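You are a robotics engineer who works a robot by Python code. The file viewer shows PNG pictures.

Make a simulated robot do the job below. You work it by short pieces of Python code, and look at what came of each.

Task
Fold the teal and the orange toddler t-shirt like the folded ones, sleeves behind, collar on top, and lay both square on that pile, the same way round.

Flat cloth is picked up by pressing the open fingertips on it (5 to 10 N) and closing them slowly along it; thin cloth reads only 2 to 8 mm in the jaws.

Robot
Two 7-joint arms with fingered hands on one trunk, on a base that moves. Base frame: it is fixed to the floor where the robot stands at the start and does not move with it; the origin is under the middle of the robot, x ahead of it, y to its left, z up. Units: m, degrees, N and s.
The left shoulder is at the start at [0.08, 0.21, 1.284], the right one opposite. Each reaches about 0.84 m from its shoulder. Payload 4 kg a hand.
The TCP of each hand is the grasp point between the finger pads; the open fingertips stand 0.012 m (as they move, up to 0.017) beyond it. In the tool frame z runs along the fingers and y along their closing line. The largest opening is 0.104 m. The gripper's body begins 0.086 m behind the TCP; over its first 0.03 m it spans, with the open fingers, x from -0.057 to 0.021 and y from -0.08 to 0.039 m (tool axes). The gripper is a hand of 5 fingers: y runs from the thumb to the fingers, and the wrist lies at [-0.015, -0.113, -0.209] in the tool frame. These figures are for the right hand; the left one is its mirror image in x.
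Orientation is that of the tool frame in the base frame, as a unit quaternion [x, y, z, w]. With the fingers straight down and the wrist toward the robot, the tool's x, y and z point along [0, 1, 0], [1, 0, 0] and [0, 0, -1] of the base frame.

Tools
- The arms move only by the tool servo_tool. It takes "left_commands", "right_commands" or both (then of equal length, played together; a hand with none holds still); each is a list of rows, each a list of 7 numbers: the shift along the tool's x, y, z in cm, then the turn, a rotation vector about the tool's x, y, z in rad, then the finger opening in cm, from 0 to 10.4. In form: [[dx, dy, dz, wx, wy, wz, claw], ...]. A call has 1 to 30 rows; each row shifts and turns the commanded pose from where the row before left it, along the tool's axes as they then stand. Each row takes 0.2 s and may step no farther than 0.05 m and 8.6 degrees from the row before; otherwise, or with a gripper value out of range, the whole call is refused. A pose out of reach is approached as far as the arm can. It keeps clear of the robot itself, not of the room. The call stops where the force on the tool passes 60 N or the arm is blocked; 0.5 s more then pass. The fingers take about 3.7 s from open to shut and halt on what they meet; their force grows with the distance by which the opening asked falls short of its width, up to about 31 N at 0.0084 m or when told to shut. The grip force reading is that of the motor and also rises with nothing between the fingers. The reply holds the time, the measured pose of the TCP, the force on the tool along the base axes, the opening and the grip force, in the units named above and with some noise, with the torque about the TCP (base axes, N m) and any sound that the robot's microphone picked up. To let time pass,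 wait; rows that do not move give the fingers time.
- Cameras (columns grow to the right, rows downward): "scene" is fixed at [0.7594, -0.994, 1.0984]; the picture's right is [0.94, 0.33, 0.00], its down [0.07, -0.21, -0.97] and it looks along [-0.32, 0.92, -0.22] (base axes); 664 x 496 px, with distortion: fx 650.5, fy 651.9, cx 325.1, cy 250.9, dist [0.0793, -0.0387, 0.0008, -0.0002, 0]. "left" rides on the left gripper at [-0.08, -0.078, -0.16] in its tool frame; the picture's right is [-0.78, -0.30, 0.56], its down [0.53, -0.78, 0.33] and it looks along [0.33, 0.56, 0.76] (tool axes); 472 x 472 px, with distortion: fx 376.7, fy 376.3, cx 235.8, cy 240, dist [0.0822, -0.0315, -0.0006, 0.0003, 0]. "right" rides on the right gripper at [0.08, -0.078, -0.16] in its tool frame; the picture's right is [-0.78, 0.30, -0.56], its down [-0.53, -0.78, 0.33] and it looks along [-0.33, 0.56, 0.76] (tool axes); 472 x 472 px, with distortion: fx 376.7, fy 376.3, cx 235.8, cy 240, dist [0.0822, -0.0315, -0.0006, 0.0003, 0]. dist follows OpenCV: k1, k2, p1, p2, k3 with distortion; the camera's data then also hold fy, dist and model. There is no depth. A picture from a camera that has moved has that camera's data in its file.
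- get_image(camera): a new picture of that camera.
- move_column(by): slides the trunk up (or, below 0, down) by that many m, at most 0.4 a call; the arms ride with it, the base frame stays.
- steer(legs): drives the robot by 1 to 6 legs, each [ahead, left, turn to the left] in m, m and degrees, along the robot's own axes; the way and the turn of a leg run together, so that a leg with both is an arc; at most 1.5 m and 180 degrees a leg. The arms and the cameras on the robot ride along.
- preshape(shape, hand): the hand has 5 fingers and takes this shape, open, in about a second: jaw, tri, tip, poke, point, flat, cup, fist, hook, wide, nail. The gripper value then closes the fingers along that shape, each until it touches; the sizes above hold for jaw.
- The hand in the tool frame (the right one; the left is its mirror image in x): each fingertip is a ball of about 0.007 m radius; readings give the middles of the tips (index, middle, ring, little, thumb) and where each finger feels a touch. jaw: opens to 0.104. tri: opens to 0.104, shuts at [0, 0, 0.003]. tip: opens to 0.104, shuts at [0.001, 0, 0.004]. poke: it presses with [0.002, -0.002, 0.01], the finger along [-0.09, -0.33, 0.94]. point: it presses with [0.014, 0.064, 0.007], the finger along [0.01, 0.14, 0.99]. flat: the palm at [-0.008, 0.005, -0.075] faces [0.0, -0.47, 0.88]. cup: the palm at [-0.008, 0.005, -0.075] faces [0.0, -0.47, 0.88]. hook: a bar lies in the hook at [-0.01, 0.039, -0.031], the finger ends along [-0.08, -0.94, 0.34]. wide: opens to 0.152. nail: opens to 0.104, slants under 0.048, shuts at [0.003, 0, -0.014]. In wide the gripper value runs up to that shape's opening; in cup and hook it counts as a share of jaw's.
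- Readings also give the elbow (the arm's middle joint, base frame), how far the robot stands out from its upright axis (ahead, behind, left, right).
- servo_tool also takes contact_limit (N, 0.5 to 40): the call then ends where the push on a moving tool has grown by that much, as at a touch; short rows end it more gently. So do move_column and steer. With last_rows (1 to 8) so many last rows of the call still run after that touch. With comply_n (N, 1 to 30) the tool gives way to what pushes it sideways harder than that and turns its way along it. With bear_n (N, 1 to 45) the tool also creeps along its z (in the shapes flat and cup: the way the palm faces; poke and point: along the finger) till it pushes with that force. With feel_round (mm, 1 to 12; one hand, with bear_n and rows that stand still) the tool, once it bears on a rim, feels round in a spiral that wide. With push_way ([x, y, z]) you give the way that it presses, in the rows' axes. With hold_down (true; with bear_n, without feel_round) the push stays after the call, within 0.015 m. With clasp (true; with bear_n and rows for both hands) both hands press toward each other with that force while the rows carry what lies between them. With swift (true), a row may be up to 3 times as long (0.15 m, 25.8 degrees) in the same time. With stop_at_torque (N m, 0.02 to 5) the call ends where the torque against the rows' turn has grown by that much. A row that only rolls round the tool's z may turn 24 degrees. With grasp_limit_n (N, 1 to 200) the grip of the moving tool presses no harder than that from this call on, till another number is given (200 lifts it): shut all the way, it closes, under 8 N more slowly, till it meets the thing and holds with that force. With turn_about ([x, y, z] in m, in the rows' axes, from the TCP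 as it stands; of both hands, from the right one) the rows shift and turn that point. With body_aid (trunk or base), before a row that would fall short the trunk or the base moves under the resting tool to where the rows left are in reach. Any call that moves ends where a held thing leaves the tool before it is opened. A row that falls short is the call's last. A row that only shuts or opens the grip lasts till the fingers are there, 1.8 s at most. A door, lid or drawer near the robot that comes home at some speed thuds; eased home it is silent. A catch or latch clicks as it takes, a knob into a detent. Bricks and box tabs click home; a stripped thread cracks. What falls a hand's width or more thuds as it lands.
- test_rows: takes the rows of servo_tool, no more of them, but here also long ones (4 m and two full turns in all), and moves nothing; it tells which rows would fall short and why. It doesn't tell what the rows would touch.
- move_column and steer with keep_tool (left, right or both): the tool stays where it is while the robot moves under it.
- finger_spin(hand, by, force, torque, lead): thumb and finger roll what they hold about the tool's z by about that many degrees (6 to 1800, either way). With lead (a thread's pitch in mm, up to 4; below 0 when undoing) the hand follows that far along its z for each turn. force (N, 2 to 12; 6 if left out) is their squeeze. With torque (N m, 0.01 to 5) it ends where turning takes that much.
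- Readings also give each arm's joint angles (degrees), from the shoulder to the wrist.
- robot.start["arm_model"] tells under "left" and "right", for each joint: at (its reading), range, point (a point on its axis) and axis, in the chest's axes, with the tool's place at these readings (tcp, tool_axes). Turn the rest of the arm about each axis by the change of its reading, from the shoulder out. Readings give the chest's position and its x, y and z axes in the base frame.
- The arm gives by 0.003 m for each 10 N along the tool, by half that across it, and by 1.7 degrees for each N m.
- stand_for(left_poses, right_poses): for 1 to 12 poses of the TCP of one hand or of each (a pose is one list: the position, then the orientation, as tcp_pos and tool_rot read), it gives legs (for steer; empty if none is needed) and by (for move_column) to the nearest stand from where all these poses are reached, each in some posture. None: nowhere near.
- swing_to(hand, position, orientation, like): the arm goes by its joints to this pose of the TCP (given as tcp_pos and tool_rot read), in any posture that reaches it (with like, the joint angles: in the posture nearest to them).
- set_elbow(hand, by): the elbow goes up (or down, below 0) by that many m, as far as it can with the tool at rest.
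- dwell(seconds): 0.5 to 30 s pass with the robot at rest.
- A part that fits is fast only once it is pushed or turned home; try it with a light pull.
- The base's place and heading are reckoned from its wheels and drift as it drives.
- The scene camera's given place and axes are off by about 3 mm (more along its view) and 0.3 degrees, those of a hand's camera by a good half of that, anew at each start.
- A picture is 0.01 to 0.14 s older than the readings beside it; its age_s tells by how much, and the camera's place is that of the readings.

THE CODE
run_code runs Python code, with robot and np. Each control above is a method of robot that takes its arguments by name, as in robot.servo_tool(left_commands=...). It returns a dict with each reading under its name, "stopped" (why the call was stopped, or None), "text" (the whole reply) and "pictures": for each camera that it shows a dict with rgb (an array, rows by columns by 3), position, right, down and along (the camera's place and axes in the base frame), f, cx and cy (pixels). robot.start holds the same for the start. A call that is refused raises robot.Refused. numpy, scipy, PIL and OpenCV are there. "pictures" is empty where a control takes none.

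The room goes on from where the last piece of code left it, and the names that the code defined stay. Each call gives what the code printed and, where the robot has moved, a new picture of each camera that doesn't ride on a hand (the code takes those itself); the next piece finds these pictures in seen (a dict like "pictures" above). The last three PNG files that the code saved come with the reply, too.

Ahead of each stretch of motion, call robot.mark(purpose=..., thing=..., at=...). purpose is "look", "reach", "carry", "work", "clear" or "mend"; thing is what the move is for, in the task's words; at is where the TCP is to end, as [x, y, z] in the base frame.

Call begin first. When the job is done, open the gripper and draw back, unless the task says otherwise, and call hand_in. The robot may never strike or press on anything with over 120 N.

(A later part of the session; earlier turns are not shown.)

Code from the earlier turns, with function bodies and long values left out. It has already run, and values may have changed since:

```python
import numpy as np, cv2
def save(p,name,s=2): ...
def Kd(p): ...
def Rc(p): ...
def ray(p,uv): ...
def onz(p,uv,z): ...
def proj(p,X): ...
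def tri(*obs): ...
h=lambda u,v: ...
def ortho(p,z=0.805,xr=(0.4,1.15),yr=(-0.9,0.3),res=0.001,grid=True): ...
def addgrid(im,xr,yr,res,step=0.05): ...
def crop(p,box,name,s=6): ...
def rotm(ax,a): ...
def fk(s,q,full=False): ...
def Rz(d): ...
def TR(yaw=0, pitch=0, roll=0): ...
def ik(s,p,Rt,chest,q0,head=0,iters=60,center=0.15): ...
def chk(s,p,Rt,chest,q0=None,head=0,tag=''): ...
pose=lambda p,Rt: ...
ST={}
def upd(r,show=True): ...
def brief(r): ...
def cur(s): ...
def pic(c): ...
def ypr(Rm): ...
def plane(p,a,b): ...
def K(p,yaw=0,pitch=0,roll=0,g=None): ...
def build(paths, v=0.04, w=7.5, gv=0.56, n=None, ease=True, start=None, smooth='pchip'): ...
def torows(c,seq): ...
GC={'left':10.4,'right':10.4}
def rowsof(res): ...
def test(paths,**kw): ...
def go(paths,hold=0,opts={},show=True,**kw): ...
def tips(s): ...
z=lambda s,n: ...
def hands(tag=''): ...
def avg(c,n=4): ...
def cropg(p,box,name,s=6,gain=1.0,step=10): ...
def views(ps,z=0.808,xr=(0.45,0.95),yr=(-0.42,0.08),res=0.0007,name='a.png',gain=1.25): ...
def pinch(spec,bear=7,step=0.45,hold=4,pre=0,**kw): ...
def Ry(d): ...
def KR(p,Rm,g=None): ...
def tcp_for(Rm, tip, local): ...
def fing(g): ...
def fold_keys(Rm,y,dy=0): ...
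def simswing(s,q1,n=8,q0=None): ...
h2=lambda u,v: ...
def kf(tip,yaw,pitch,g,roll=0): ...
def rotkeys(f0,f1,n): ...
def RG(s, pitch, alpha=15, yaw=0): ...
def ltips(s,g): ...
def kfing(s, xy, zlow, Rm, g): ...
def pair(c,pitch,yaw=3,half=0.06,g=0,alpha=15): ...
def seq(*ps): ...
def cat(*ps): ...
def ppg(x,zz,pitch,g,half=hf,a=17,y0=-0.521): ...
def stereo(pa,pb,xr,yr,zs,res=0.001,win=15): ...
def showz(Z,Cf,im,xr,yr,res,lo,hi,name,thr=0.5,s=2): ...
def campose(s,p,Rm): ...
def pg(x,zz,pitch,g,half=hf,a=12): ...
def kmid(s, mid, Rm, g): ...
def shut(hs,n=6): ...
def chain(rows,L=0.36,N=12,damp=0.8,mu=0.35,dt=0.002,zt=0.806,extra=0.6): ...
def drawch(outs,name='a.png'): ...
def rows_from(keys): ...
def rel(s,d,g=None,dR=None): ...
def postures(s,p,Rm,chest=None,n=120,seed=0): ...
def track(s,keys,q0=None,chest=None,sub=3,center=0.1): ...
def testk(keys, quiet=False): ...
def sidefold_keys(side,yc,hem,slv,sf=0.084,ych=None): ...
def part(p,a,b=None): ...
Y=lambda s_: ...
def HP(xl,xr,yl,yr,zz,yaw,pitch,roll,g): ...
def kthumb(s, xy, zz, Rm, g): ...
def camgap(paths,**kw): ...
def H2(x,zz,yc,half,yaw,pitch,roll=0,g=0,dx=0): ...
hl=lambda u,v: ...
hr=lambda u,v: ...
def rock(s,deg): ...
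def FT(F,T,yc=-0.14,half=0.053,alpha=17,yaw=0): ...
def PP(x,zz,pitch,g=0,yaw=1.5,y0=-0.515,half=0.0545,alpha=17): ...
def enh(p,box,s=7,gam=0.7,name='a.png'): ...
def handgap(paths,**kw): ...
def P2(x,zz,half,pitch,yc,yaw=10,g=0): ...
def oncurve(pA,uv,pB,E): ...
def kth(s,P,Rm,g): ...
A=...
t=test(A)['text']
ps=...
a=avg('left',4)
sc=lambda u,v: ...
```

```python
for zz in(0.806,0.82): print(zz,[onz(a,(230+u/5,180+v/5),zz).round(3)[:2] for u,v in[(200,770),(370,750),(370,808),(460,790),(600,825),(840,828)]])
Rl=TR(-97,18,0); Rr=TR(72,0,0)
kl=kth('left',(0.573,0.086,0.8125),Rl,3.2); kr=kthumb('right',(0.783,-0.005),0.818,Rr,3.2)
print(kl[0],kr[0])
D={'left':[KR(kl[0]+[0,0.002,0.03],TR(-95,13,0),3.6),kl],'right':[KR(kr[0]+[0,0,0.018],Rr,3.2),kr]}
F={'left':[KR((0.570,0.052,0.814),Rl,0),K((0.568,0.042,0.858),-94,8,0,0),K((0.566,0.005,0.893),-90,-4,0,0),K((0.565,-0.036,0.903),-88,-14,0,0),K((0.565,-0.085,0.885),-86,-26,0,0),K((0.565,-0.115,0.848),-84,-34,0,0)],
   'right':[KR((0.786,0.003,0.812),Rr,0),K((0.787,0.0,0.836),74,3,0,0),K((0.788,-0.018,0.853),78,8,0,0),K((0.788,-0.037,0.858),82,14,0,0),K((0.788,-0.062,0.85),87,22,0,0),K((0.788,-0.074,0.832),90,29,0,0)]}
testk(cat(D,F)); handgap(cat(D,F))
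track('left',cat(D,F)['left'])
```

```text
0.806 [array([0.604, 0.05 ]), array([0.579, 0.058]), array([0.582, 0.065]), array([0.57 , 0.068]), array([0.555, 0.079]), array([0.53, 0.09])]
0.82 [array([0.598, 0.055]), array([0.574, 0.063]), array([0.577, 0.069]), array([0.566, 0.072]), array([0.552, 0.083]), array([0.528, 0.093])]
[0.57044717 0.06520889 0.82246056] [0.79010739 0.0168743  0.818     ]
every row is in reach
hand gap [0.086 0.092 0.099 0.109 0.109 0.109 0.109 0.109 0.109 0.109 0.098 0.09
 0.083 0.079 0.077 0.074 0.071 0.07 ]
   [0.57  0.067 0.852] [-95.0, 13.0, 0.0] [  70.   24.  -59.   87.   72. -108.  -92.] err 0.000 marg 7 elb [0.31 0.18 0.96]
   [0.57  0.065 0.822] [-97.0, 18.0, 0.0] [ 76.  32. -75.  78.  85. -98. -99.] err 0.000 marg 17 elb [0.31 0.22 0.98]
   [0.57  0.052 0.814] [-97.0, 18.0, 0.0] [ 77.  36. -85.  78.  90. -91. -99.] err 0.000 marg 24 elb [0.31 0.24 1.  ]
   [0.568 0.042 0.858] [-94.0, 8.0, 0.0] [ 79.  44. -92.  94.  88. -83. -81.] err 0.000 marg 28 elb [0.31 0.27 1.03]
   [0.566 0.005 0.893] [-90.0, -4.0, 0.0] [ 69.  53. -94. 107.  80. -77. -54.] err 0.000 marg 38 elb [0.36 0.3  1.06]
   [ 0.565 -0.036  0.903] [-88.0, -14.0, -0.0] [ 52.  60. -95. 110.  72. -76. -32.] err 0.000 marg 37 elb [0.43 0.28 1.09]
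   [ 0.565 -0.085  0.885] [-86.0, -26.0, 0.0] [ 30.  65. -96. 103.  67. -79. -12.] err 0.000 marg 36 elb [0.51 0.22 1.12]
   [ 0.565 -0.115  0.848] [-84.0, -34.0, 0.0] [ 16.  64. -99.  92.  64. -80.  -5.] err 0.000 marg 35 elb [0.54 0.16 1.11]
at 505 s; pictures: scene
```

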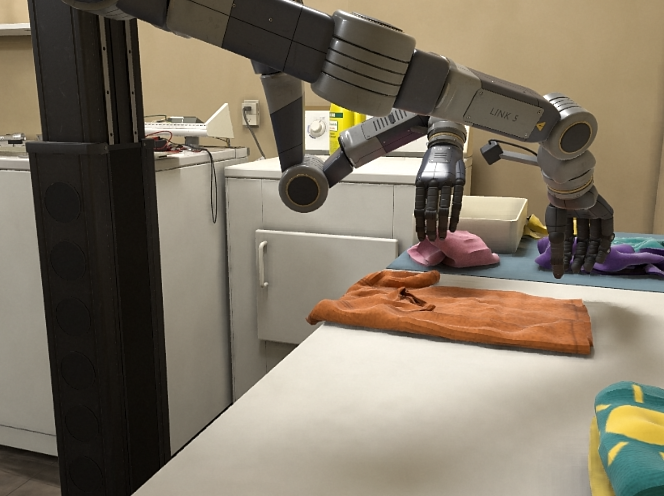

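```python
kl=kth('left',(0.574,0.083,0.8125),Rl,2.9); kr=kthumb('right',(0.783,-0.005),0.818,Rr,3.2)
D={'left':[KR(kl[0]+[0,0.002,0.03],TR(-95,13,0),3.4),kl],'right':[KR(kr[0]+[0,0,0.018],Rr,3.2),kr]}
r=go(D)
a,b=hands('a')
print(tips('left'));print(tips('right'))
```

```text
t 507.3 stopped None
  left [0.5714, 0.0636, 0.8222] ypr [-97.1, 17.6, 0.1] F [1.5, -2.0, -0.9] w 0.0287 gf 0.1 q [56, 18, -37, 78, 64, -113, -103] elb [0.322, 0.135, 0.951]
  right [0.7898, 0.0171, 0.8172] ypr [71.9, -0.1, -0.0] F [-0.4, -0.2, 1.1] w 0.0316 gf 0.0 q [-20, 67, -78, 17, 102, -43, -52] elb [0.55, -0.284, 1.119]
   err left [-0.0002 -0.      0.0002]
   err right [-0.0003  0.0002 -0.0008]
left joints allow a turn about the tool's z of: [110.0, -190.0]
right joints allow a turn about the tool's z of: [10.0, 0.0]
[[0.5633 0.0424 0.8245]
 [0.5798 0.0401 0.8251]
 [0.596  0.0397 0.8287]
 [0.6114 0.0395 0.8409]
 [0.5737 0.0846 0.8119]]
[[ 0.7908  0.0408  0.8133]
 [ 0.8074  0.0356  0.8132]
 [ 0.824   0.0314  0.8172]
 [ 0.839   0.0274  0.8297]
 [ 0.7822 -0.0058  0.8144]]
at 507 s; pictures: scene, handsa.png
```

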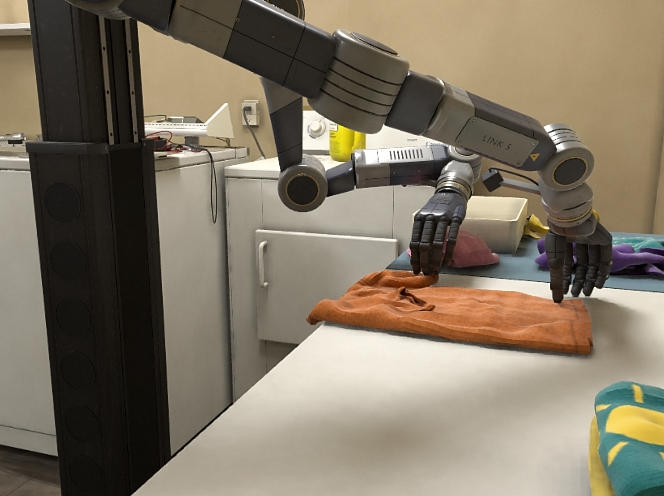

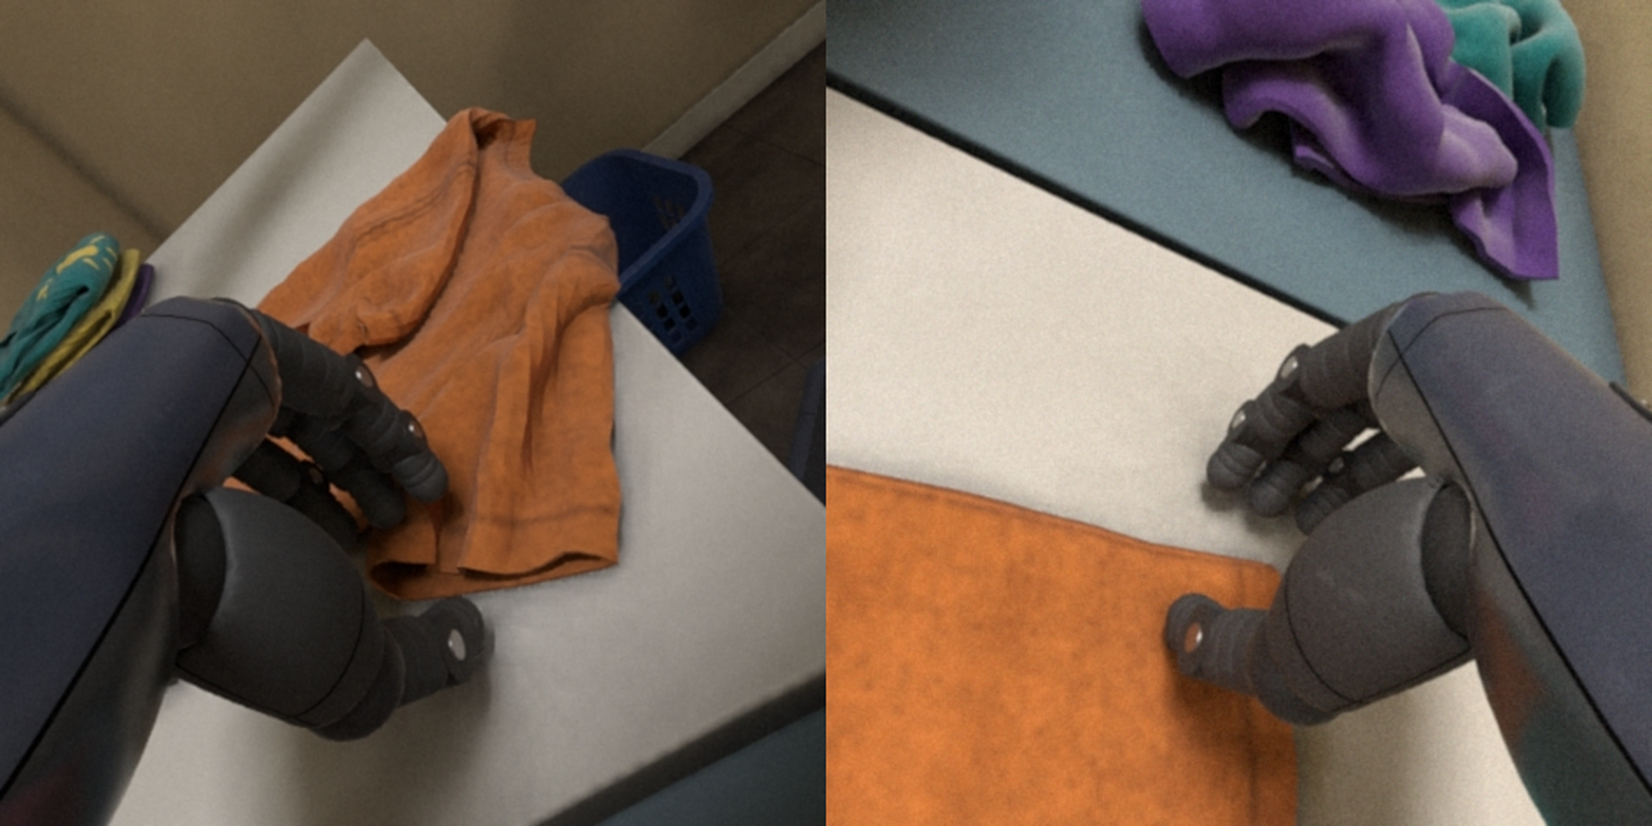

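```python
C={'left':[KR((0.5714,0.0630,0.8175),Rl,2.9),KR((0.5704,0.0555,0.8152),Rl,1.3),KR((0.570,0.052,0.8135),Rl,0)]}
r=go(C,hold=3,ease=False,gv=0.45)
r=pinch({'right':-1},bear=7,pre=3)
a,b=hands('a')
```

```text
t 509.8 stopped None
  left [0.5706, 0.052, 0.8136] ypr [-97.1, 18.2, 0.2] F [0.1, -3.1, -1.8] w 0.0 gf 31.0 q [55, 17, -37, 78, 63, -112, -104] elb [0.319, 0.129, 0.949]
  right [0.7898, 0.0173, 0.8169] ypr [71.9, -0.1, 0.1] F [-0.2, -0.1, 1.0] w 0.0316 gf 0.1 q [-20, 67, -78, 17, 102, -43, -52] elb [0.55, -0.283, 1.119]
   err left [0.0006 0.     0.0001]
left joints allow a turn about the tool's z of: [110.0, -200.0]
t 513.4 stopped None
  left [0.57, 0.0517, 0.8138] ypr [-97.1, 18.1, 0.2] F [0.0, -2.8, -1.7] w 0.0 gf 30.5 q [55, 17, -37, 78, 63, -112, -104] elb [0.319, 0.129, 0.95]
  right [0.7873, 0.0049, 0.8112] ypr [71.8, 0.3, 0.1] F [1.3, -0.4, 7.7] w 0.0044 gf 30.7 q [-16, 65, -79, 21, 100, -42, -51] elb [0.551, -0.301, 1.112]
['right_touch: [[0.0054, 0.0113, 0.0114], [-0.0078, 0.0057, 0.0112], -, -, -]']
at 514 s; pictures: scene, handsa.png
```

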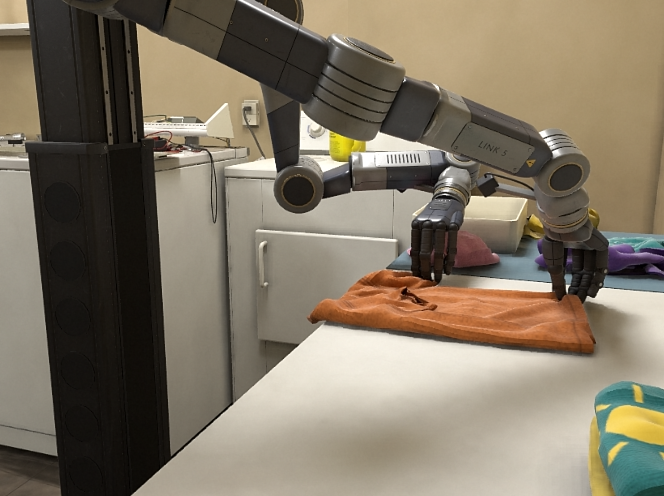

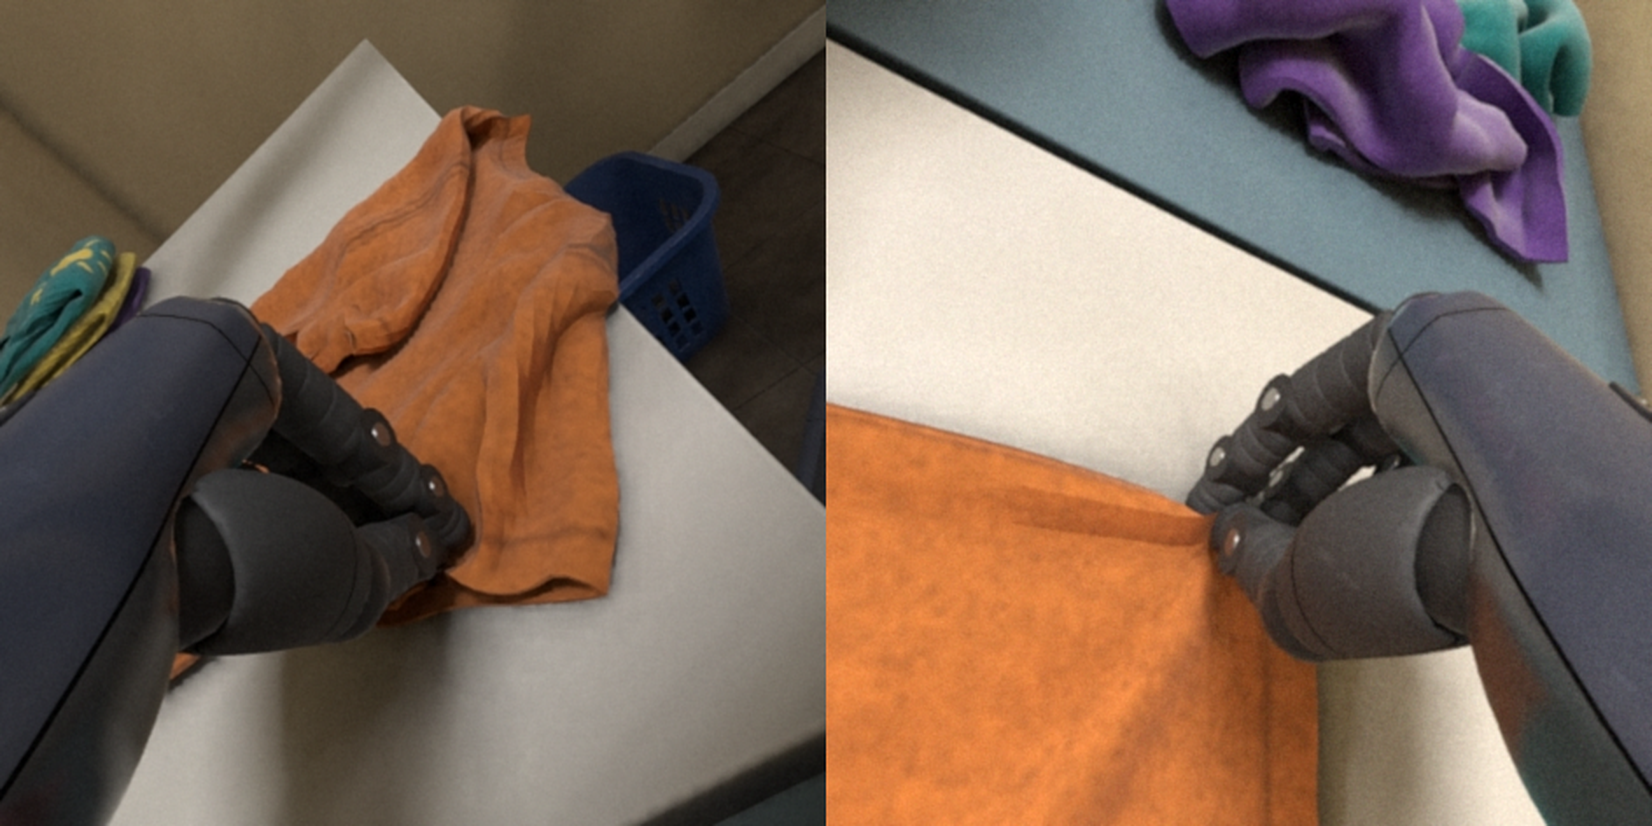

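```python
a=avg('left',6); enh(a,(190,250,310,370),s=8,gam=0.45,name='a.png'); print(tips('left')); print(ST['left_fingertips'])
```

```text
[[0.5621 0.0459 0.8098]
 [0.5802 0.0478 0.8105]
 [0.5977 0.0477 0.8132]
 [0.6131 0.0485 0.8258]
 [0.5707 0.0485 0.8133]]
[[-0.0071, 0.0051, 0.0059], [0.0106, 0.0015, 0.004], [0.028, 0.0003, 0.0008], [0.0432, 0.0017, -0.0119], [0.0011, 0.0028, 0.0014]]
at 514 s; pictures: a.png
```

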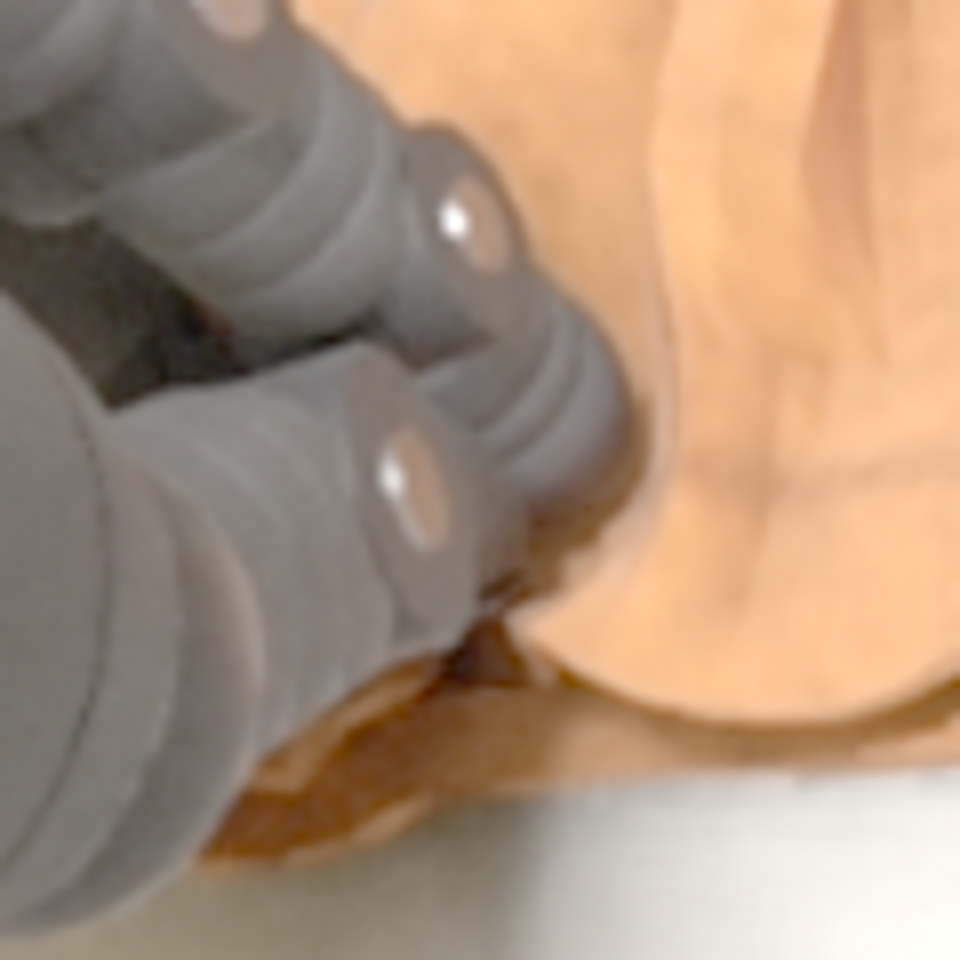

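```python
Rl=TR(45,0,0)
kl=kthumb('left',(0.553,0.056),0.819,Rl,3.2); print(kl[0])
hr_=KR(cur('right')[0],cur('right')[1],0)
T1={'left':[K((0.571,0.056,0.850),-90,12,0,1.5),K((0.573,0.064,0.868),-25,4,0,3.0),K((0.570,0.072,0.852),40,0,0,3.2),kl]}
F={'left':[KR((0.559,0.062,0.812),Rl,0),K((0.560,0.050,0.856),45,2,0,0),K((0.560,0.010,0.892),45,5,2,0),K((0.560,-0.036,0.905),45,9,6,0),K((0.560,-0.085,0.885),45,14,12,0),K((0.560,-0.118,0.842),45,20,16,0)],
   'right':[hr_,K((0.787,0.0,0.836),74,3,0,0),K((0.788,-0.018,0.853),78,8,0,0),K((0.788,-0.037,0.858),82,14,0,0),K((0.788,-0.062,0.85),87,22,0,0),K((0.788,-0.074,0.832),90,29,0,0)]}
test(T1)
P=cat({'left':T1['left'],'right':[hr_]*4},F); testk(P); handgap(P); track('left',P['left'])
```

```text
[0.56926346 0.07226346 0.819     ]
23 rows: every row is in reach
left fingertips at the last pose, as now bent (base frame): [[0.578, 0.071, 0.814], [0.563, 0.082, 0.815], [0.55, 0.092, 0.818], [0.541, 0.104, 0.831], [0.571, 0.075, 0.818]]
left hand would fall short: row 7, 8, 9, 10 (row 7: the arm would meet the robot's body; short by 0.016 m and 1.0 degrees; another posture of the arm reaches the last pose; with body_aid the robot looks for a place from which the rows are in reach)
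hand gap [0.104 0.096 0.089 0.087 0.087 0.088 0.089 0.091 0.094 0.098 0.098 0.098
 0.099 0.101 0.104 0.107 0.111 0.115 0.12  0.106 0.09  0.073 0.074 0.076
 0.078 0.08  0.082 0.083 0.087 0.094 0.101 0.106 0.109 0.114 0.117]
   [0.571 0.056 0.85 ] [-90.0, 12.0, 0.0] [  68.   18.  -53.   90.   65. -108.  -90.] err 0.000 marg 7 elb [0.3  0.15 0.95]
   [0.573 0.064 0.868] [-25.0, 4.0, 0.0] [ 64. -17. -35. 122.  24. -84. -54.] err 0.000 marg 25 elb [ 0.23 -0.02  0.96]
   [0.57  0.072 0.852] [40.0, -0.0, 0.0] [ 67. -36. -57. 120. -43. -63.  23.] err 0.000 marg 27 elb [ 0.2 -0.1  1. ]
   [0.569 0.072 0.819] [45.0, -0.0, 0.0] [ 59. -30. -53. 114. -46. -64.  38.] err 0.000 marg 33 elb [ 0.19 -0.07  0.99]
   [0.559 0.062 0.812] [45.0, -0.0, 0.0] [ 51. -30. -49. 114. -47. -64.  43.] err 0.000 marg 33 elb [ 0.17 -0.05  0.99]
   [0.56  0.05  0.856] [45.0, 2.0, 0.0] [ 50. -29. -56. 119. -51. -73.  45.] err 0.000 marg 28 elb [ 0.17 -0.04  0.98]
   [0.56  0.01  0.892] [45.0, 5.0, 2.0] [ 56. -32. -74. 119. -65. -80.  48.] err 0.000 marg 28 elb [ 0.18 -0.06  0.99]
   [ 0.56  -0.036  0.905] [45.0, 9.0, 6.0] [ 62. -39. -87. 110. -81. -82.  54.] err 0.000 marg 27 elb [ 0.18 -0.09  1.01]
   [ 0.56  -0.085  0.885] [45.0, 14.0, 12.0] [ 67. -43. -93.  93. -95. -85.  66.] err 0.000 marg 23 elb [ 0.19 -0.12  1.02]
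   [ 0.56  -0.118  0.842] [45.0, 20.0, 16.0] [  72.  -44.  -95.   74. -103.  -87.   80.] err 0.000 marg 22 elb [ 0.2  -0.13  1.02]
at 514 s; pictures: scene
```

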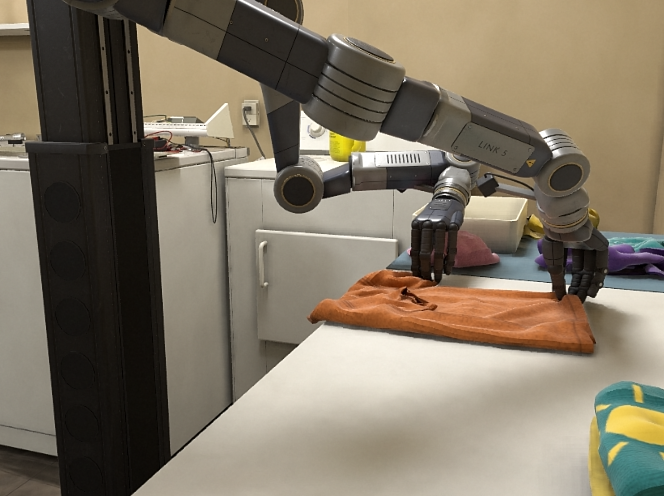

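```python
for yw in(30,15):
    Rl=TR(yw,0,0); kl=kthumb('left',(0.562,0.050),0.819,Rl,3.2)
    L=[K((0.571,0.056,0.850),-90,12,0,1.5),K((0.573,0.064,0.868),-35,4,0,3.0),K((0.575,0.062,0.852),yw-4,0,0,3.2),kl,
       KR((0.568,0.054,0.812),Rl,0),K((0.568,0.044,0.856),yw,2,2,0),K((0.568,0.008,0.888),yw-5,3,6,0),K((0.568,-0.036,0.898),yw-10,5,12,0),K((0.568,-0.08,0.88),yw-15,7,20,0),K((0.568,-0.11,0.845),yw-15,9,26,0)]
    P={'left':L,'right':[hr_]*4+F['right']}; print(yw); testk(P); handgap(P); track('left',L)
print('postures'); postures('left',np.array([0.56,-0.118,0.842]),TR(45,20,16),n=60)
```

```text
30
left hand would fall short: row 8, 9, 10 (row 8: the arm would meet the robot's body; short by 0.044 m and 8.0 degrees; another posture of the arm reaches the last pose; with body_aid the robot looks for a place from which the rows are in reach)
hand gap [0.104 0.096 0.089 0.087 0.087 0.088 0.089 0.091 0.094 0.097 0.098 0.098
 0.098 0.099 0.101 0.103 0.106 0.109 0.113 0.095 0.089 0.091 0.094 0.098
 0.101 0.103 0.104 0.112 0.108 0.1   0.103 0.104 0.105]
   [0.571 0.056 0.85 ] [-90.0, 12.0, 0.0] [  68.   18.  -53.   90.   65. -108.  -90.] err 0.000 marg 7 elb [0.3  0.15 0.95]
   [0.573 0.064 0.868] [-35.0, 4.0, -0.0] [ 64. -11. -35. 119.  30. -90. -60.] err 0.000 marg 25 elb [0.24 0.   0.95]
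   [0.575 0.062 0.852] [26.0, -0.0, 0.0] [ 63. -33. -52. 122. -30. -62.   7.] err 0.000 marg 25 elb [ 0.19 -0.08  1.  ]
   [0.582 0.062 0.819] [30.0, -0.0, 0.0] [ 56. -29. -49. 115. -33. -60.  20.] err 0.000 marg 32 elb [ 0.19 -0.06  0.98]
   [0.568 0.054 0.812] [30.0, -0.0, 0.0] [ 48. -30. -44. 115. -34. -58.  24.] err 0.000 marg 32 elb [ 0.17 -0.05  0.99]
   [0.568 0.044 0.856] [30.0, 2.0, 2.0] [ 46. -28. -51. 121. -41. -68.  28.] err 0.000 marg 26 elb [ 0.17 -0.03  0.98]
   [0.568 0.008 0.888] [25.0, 3.0, 6.0] [ 49. -26. -67. 122. -50. -77.  28.] err 0.000 marg 25 elb [ 0.18 -0.03  0.97]
   [ 0.568 -0.036  0.898] [20.0, 5.0, 12.0] [ 55. -30. -81. 116. -63. -79.  29.] err 0.000 marg 31 elb [ 0.18 -0.05  0.98]
   [ 0.568 -0.08   0.88 ] [15.0, 7.0, 20.0] [ 57. -35. -88. 104. -76. -76.  34.] err 0.000 marg 31 elb [ 0.18 -0.07  0.99]
   [ 0.568 -0.11   0.845] [15.0, 9.0, 26.0] [ 62. -37. -91.  89. -87. -75.  44.] err 0.000 marg 29 elb [ 0.18 -0.08  1.  ]
15
left hand would fall short: row 8, 9, 10 (row 8: the arm would meet the robot's body; short by 0.045 m and 8.0 degrees; another posture of the arm reaches the last pose; with body_aid the robot looks for a place from which the rows are in reach)
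hand gap [0.104 0.096 0.09  0.087 0.087 0.088 0.089 0.091 0.094 0.097 0.098 0.098
 0.098 0.099 0.101 0.103 0.107 0.108 0.108 0.11  0.113 0.116 0.118 0.119
 0.118 0.113 0.104 0.098 0.103 0.105 0.107]
   [0.571 0.056 0.85 ] [-90.0, 12.0, 0.0] [  68.   18.  -53.   90.   65. -108.  -90.] err 0.000 marg 7 elb [0.3  0.15 0.95]
   [0.573 0.064 0.868] [-35.0, 4.0, -0.0] [ 64. -11. -35. 119.  30. -90. -60.] err 0.000 marg 25 elb [0.24 0.   0.95]
   [0.575 0.062 0.852] [11.0, -0.0, 0.0] [ 58. -28. -44. 123. -12. -65. -12.] err 0.000 marg 24 elb [ 0.19 -0.06  0.98]
   [0.584 0.056 0.819] [15.0, -0.0, 0.0] [ 53. -27. -42. 116. -17. -59.  -1.] err 0.000 marg 31 elb [ 0.19 -0.05  0.98]
   [0.568 0.054 0.812] [15.0, -0.0, 0.0] [ 47. -29. -36. 117. -17. -56.  -0.] err 0.000 marg 30 elb [ 0.17 -0.04  0.99]
   [0.568 0.044 0.856] [15.0, 2.0, 2.0] [ 43. -28. -41. 124. -25. -63.   6.] err 0.000 marg 23 elb [ 0.16 -0.03  0.98]
   [0.568 0.008 0.888] [10.0, 3.0, 6.0] [ 41. -26. -54. 126. -35. -71.  11.] err 0.000 marg 21 elb [ 0.17 -0.02  0.98]
   [ 0.568 -0.036  0.898] [5.0, 5.0, 12.0] [ 41. -25. -68. 122. -49. -74.  16.] err 0.000 marg 25 elb [ 0.17 -0.01  0.97]
   [ 0.568 -0.08   0.88 ] [0.0, 7.0, 20.0] [ 43. -27. -78. 112. -63. -72.  23.] err 0.000 marg 35 elb [ 0.17 -0.02  0.98]
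   [ 0.568 -0.11   0.845] [-0.0, 9.0, 26.0] [ 48. -29. -84.  98. -76. -70.  34.] err 0.000 marg 37 elb [ 0.17 -0.03  0.98]
postures
   [  72.  -45.  -93.   74. -105.  -86.   81.] marg 21 elb [ 0.2  -0.13  1.03] wr [ 0.47 -0.27  1.  ]
   [ 72. -47. -90.  74.  72.  84. -99.] marg 19 elb [ 0.2  -0.14  1.04] wr [ 0.47 -0.27  1.  ]
   [ -97.   28.   54.   74.  100.  105. -100.] marg 10 elb [ 0.25 -0.06  0.97] wr [ 0.47 -0.27  1.  ]
   [-98.  75. 125.  74.  26.  62. -79.] marg 9 elb [ 0.23 -0.22  1.18] wr [ 0.47 -0.27  1.  ]
   [ -29.   79. -131.   74. -102.  106.  -27.] marg 9 elb [ 0.55 -0.07  1.2 ] wr [ 0.47 -0.27  1.  ]
   [ -27.   76. -127.   74.   74. -109.  152.] marg 6 elb [ 0.56 -0.06  1.18] wr [ 0.47 -0.27  1.  ]
   [ -90.   24.   40.   74.  -73. -110.   81.] marg 5 elb [ 0.27 -0.04  0.96] wr [ 0.47 -0.27  1.  ]
at 514 s; pictures: scene
```

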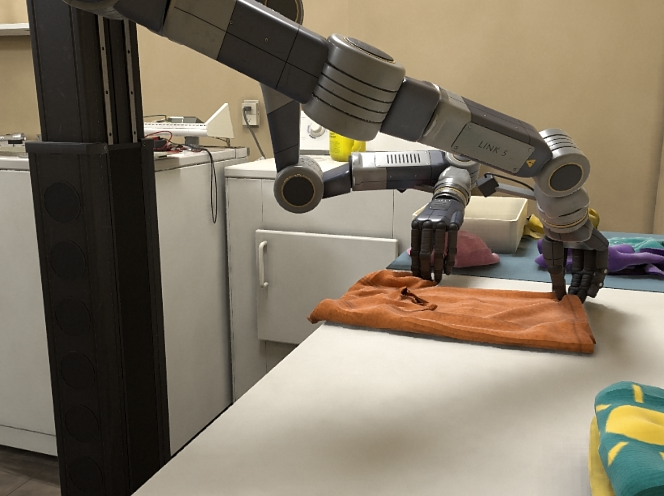

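```python
robot.mark(purpose='work',thing='fold the left side of the orange t-shirt onto its back',at=[0.788,-0.084,0.832])
F={'left':[K((0.571,0.056,0.828),-96,16,0,0.9),K((0.572,0.062,0.850),-95,12,0,1.8),K((0.574,0.068,0.870),-94,8,0,2.7),K((0.576,0.072,0.882),-93,5,0,3.4),K((0.577,0.074,0.885),-92,3,0,3.8)],
   'right':[K((0.787,0.002,0.838),74,3,0,0),K((0.788,-0.018,0.857),78,8,0,0),K((0.788,-0.040,0.863),82,14,0,0),K((0.788,-0.068,0.856),87,22,0,0),K((0.788,-0.084,0.836),90,29,0,0)]}
t=test(F)['text']
if 'every row' in t:
    r=go(F,v=0.03)
    a,b=hands('a')
    ps=avg('scene',3); enh(ps,(290,220,620,380),s=4,name='b.png')
    views([a,b],z=0.812,xr=(0.45,0.87),yr=(-0.25,0.13),res=0.0006,name='a.png',gain=1.3)
```

```text
9 rows: every row is in reach
left fingertips at the last pose, as now bent (base frame): [[0.57, 0.069, 0.88], [0.588, 0.071, 0.881], [0.605, 0.073, 0.884], [0.62, 0.071, 0.897], [0.578, 0.071, 0.884]]
right fingertips at the last pose, as now bent (base frame): [[0.778, -0.076, 0.833], [0.799, -0.077, 0.834], [0.814, -0.082, 0.834], [0.829, -0.086, 0.845], [0.787, -0.083, 0.836]]
t 516.7 stopped None
  left [0.5774, 0.0742, 0.8853] ypr [-91.9, 3.0, -0.1] F [-0.2, -1.6, -2.2] w 0.0361 gf 0.1 q [60, 22, -45, 97, 60, -114, -84] elb [0.326, 0.156, 0.958]
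  right [0.7868, -0.0852, 0.8324] ypr [90.4, 28.8, -0.2] F [0.5, -0.8, 1.1] w 0.0016 gf 31.1 q [-1, 57, -55, 15, 121, -68, -107] elb [0.532, -0.37, 1.07]
   err left [0.0004 0.0002 0.0003]
   err right [-0.0012 -0.0012 -0.0036]
left joints allow a turn about the tool's z of: [140.0, -190.0]
right joints allow a turn about the tool's z of: [40.0, 0.0]
at 517 s; pictures: scene, handsa.png, b.png, a.png
```

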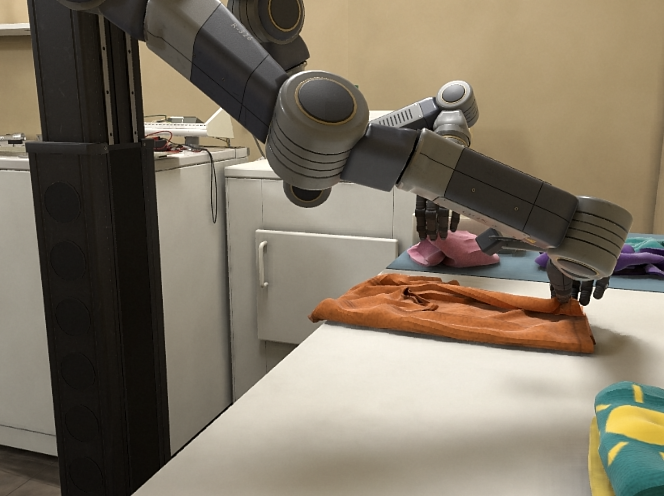

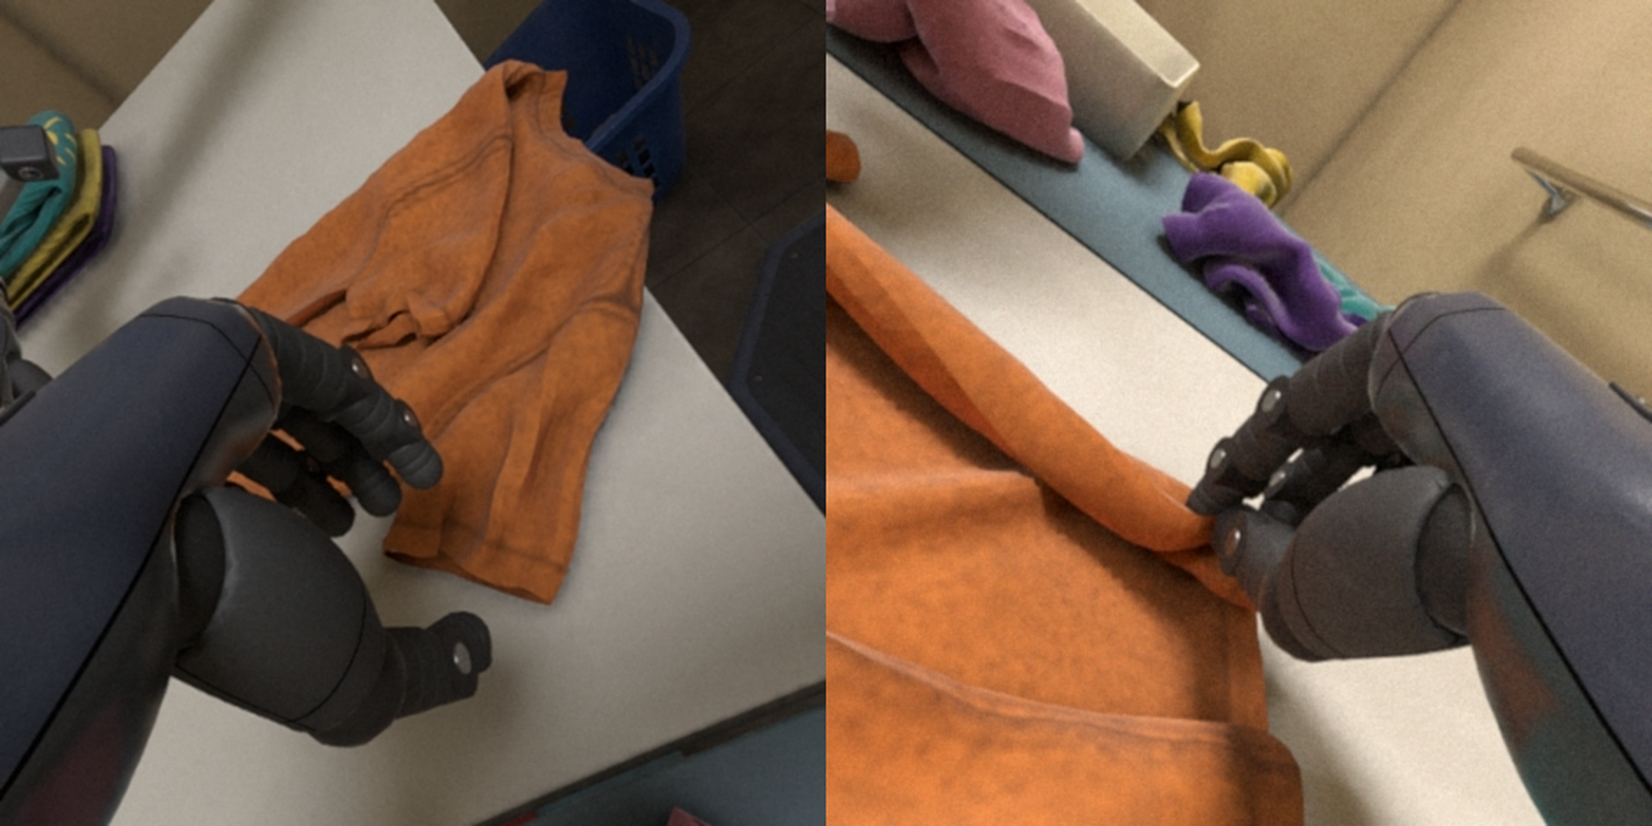

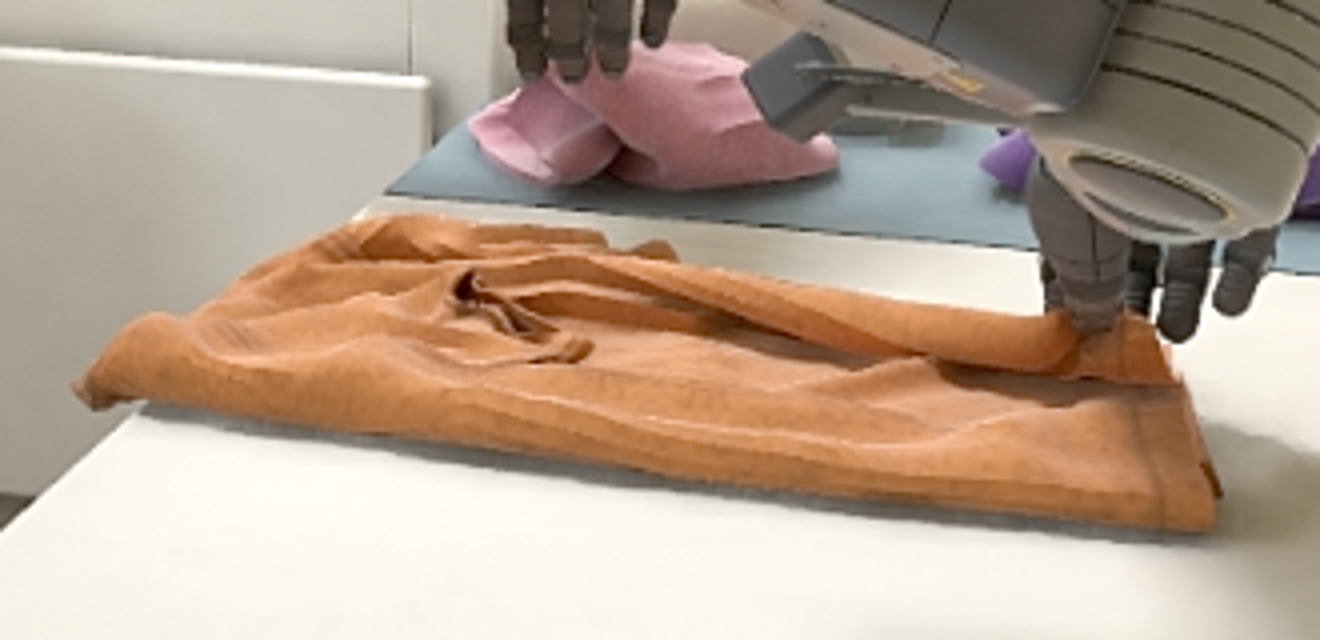

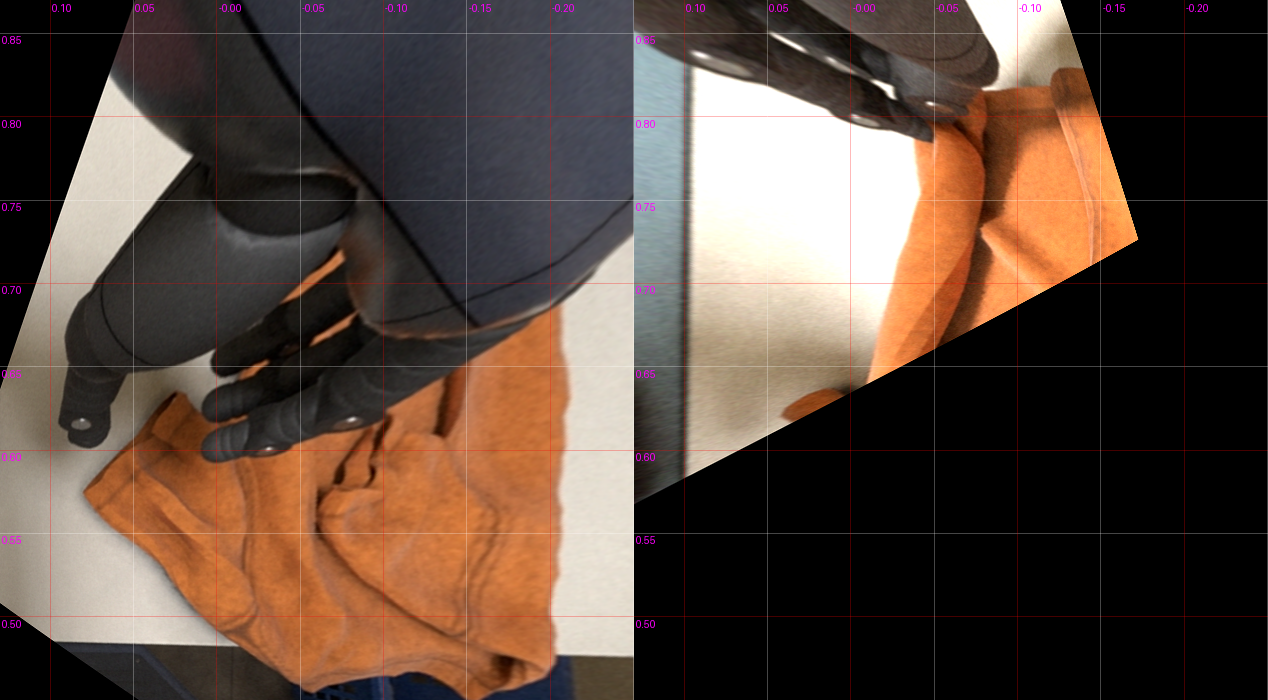

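```python
robot.mark(purpose='clear',thing='left hem corner of the orange t-shirt',at=[0.783,-0.11,0.855])
R1={'right':[K((0.786,-0.092,0.828),90,25,0,1.4),K((0.785,-0.104,0.828),88,17,0,2.7),K((0.783,-0.110,0.854),84,8,0,3.2)],
    'left':[K((0.62,0.095,0.905),-82,4,0,3.8),K((0.69,0.13,0.922),-68,5,0,3.8),K((0.745,0.15,0.925),-56,5,0,3.8)]}
t=test(R1)['text']
if 'every row' in t:
    r=go(R1)
    a,b=hands('a')
    ps=avg('scene',3); enh(ps,(290,220,620,380),s=4,name='b.png')
```

```text
8 rows: every row is in reach
left fingertips at the last pose, as now bent (base frame): [[0.755, 0.124, 0.922], [0.769, 0.134, 0.922], [0.783, 0.144, 0.925], [0.796, 0.151, 0.938], [0.73, 0.172, 0.919]]
right fingertips at the last pose, as now bent (base frame): [[0.776, -0.101, 0.851], [0.797, -0.103, 0.852], [0.811, -0.11, 0.854], [0.826, -0.111, 0.866], [0.784, -0.106, 0.856]]
t 518.9 stopped None
  left [0.7458, 0.15, 0.9242] ypr [-56.0, 5.0, -0.5] F [0.8, -0.4, -1.8] w 0.0362 gf 0.0 q [52, 46, -42, 72, 68, -88, -60] elb [0.403, 0.23, 1.02]
  right [0.783, -0.1102, 0.8536] ypr [83.5, 7.8, 0.2] F [0.7, -0.6, -0.1] w 0.0315 gf 0.2 q [10, 62, -76, 44, 103, -55, -69] elb [0.539, -0.4259, 1.095]
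   err right [ 0.     -0.0002 -0.0004]
   err left [ 0.0008  0.     -0.0008]
left joints allow a turn about the tool's z of: [110.0, -250.0]
right joints allow a turn about the tool's z of: [30.0, -30.0]
at 519 s; pictures: scene, handsa.png, b.png
```

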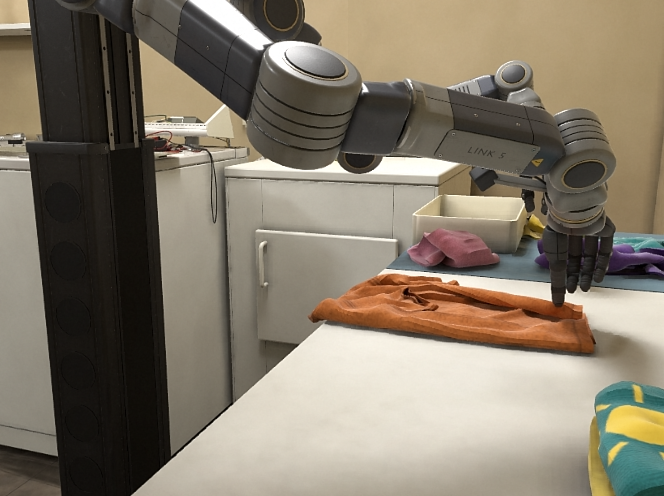

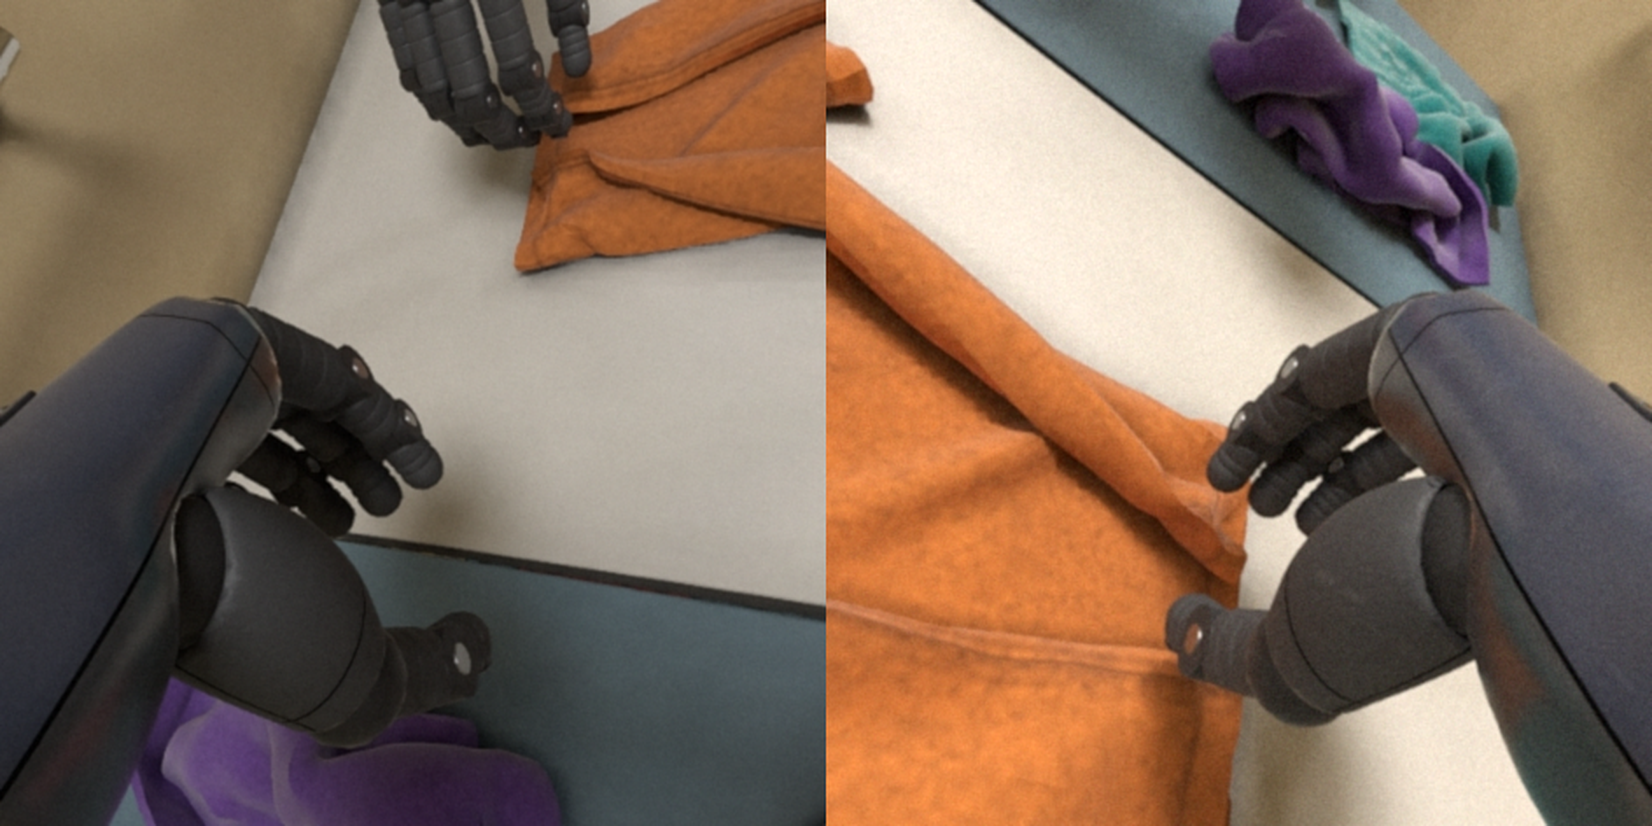

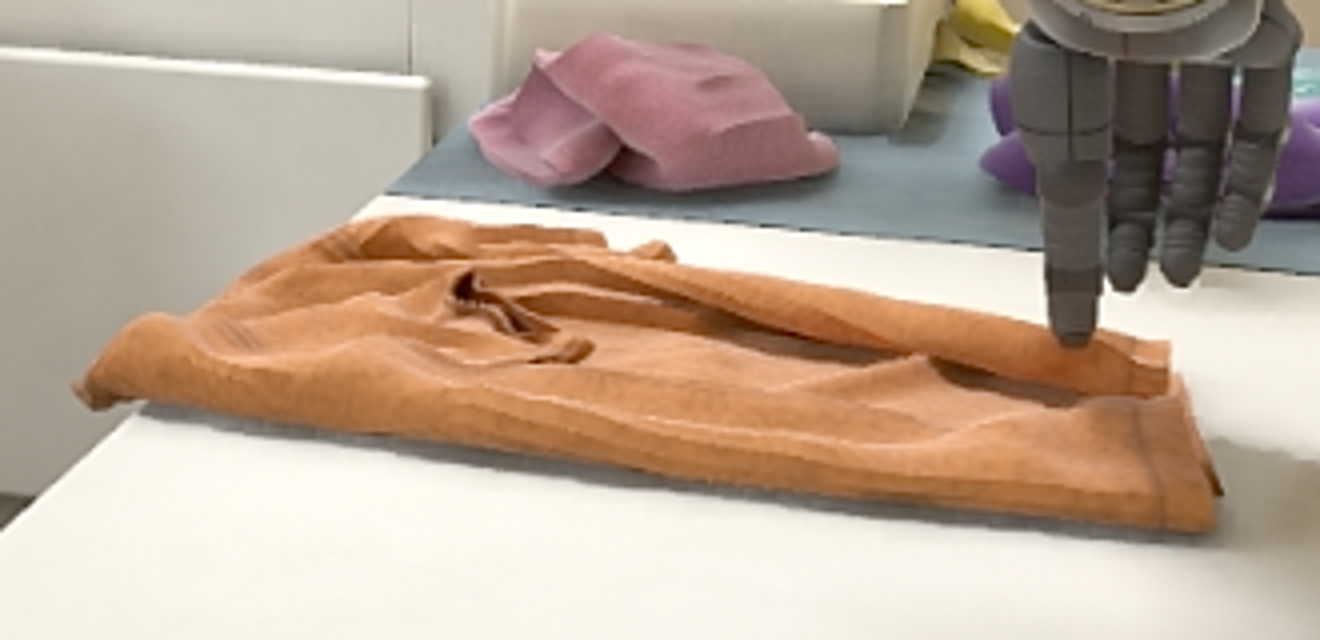

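```python
robot.mark(purpose='reach',thing='left sleeve of the orange t-shirt',at=[0.597,0.06,0.815])
A={'right':[K((0.73,-0.07,0.885),74,5,0,3.2),K((0.64,0.02,0.885),62,2,0,3.2),K((0.596,0.056,0.858),56,0,0,3.2)]}
t=test(A)['text']; handgap(A)
if 'every row' in t:
    r=go(A)
    a,b=hands('a')
    views([a,b],z=0.808,xr=(0.45,0.87),yr=(-0.22,0.15),res=0.0005,name='a.png',gain=1.3)
```

```text
9 rows: every row is in reach
right fingertips at the last pose, as now bent (base frame): [[0.603, 0.078, 0.855], [0.617, 0.068, 0.855], [0.632, 0.06, 0.859], [0.645, 0.052, 0.871], [0.582, 0.035, 0.855]]
hand gap [0.182 0.161 0.14  0.12  0.102 0.091 0.092 0.097 0.101]
t 521.0 stopped None
  left [0.7451, 0.1496, 0.9239] ypr [-56.1, 5.0, -0.3] F [0.4, -0.9, -2.7] w 0.0362 gf 0.2 q [52, 45, -42, 73, 68, -88, -60] elb [0.403, 0.23, 1.02]
  right [0.595, 0.0556, 0.8586] ypr [56.4, -0.1, -0.0] F [0.4, -1.6, 0.1] w 0.0315 gf 0.1 q [-7, 62, -93, 79, 39, -52, 41] elb [0.55, -0.347, 1.099]
   err right [-0.001  -0.0004  0.0006]
right joints allow a turn about the tool's z of: [120.0, -100.0]
at 521 s; pictures: scene, handsa.png, a.png
```

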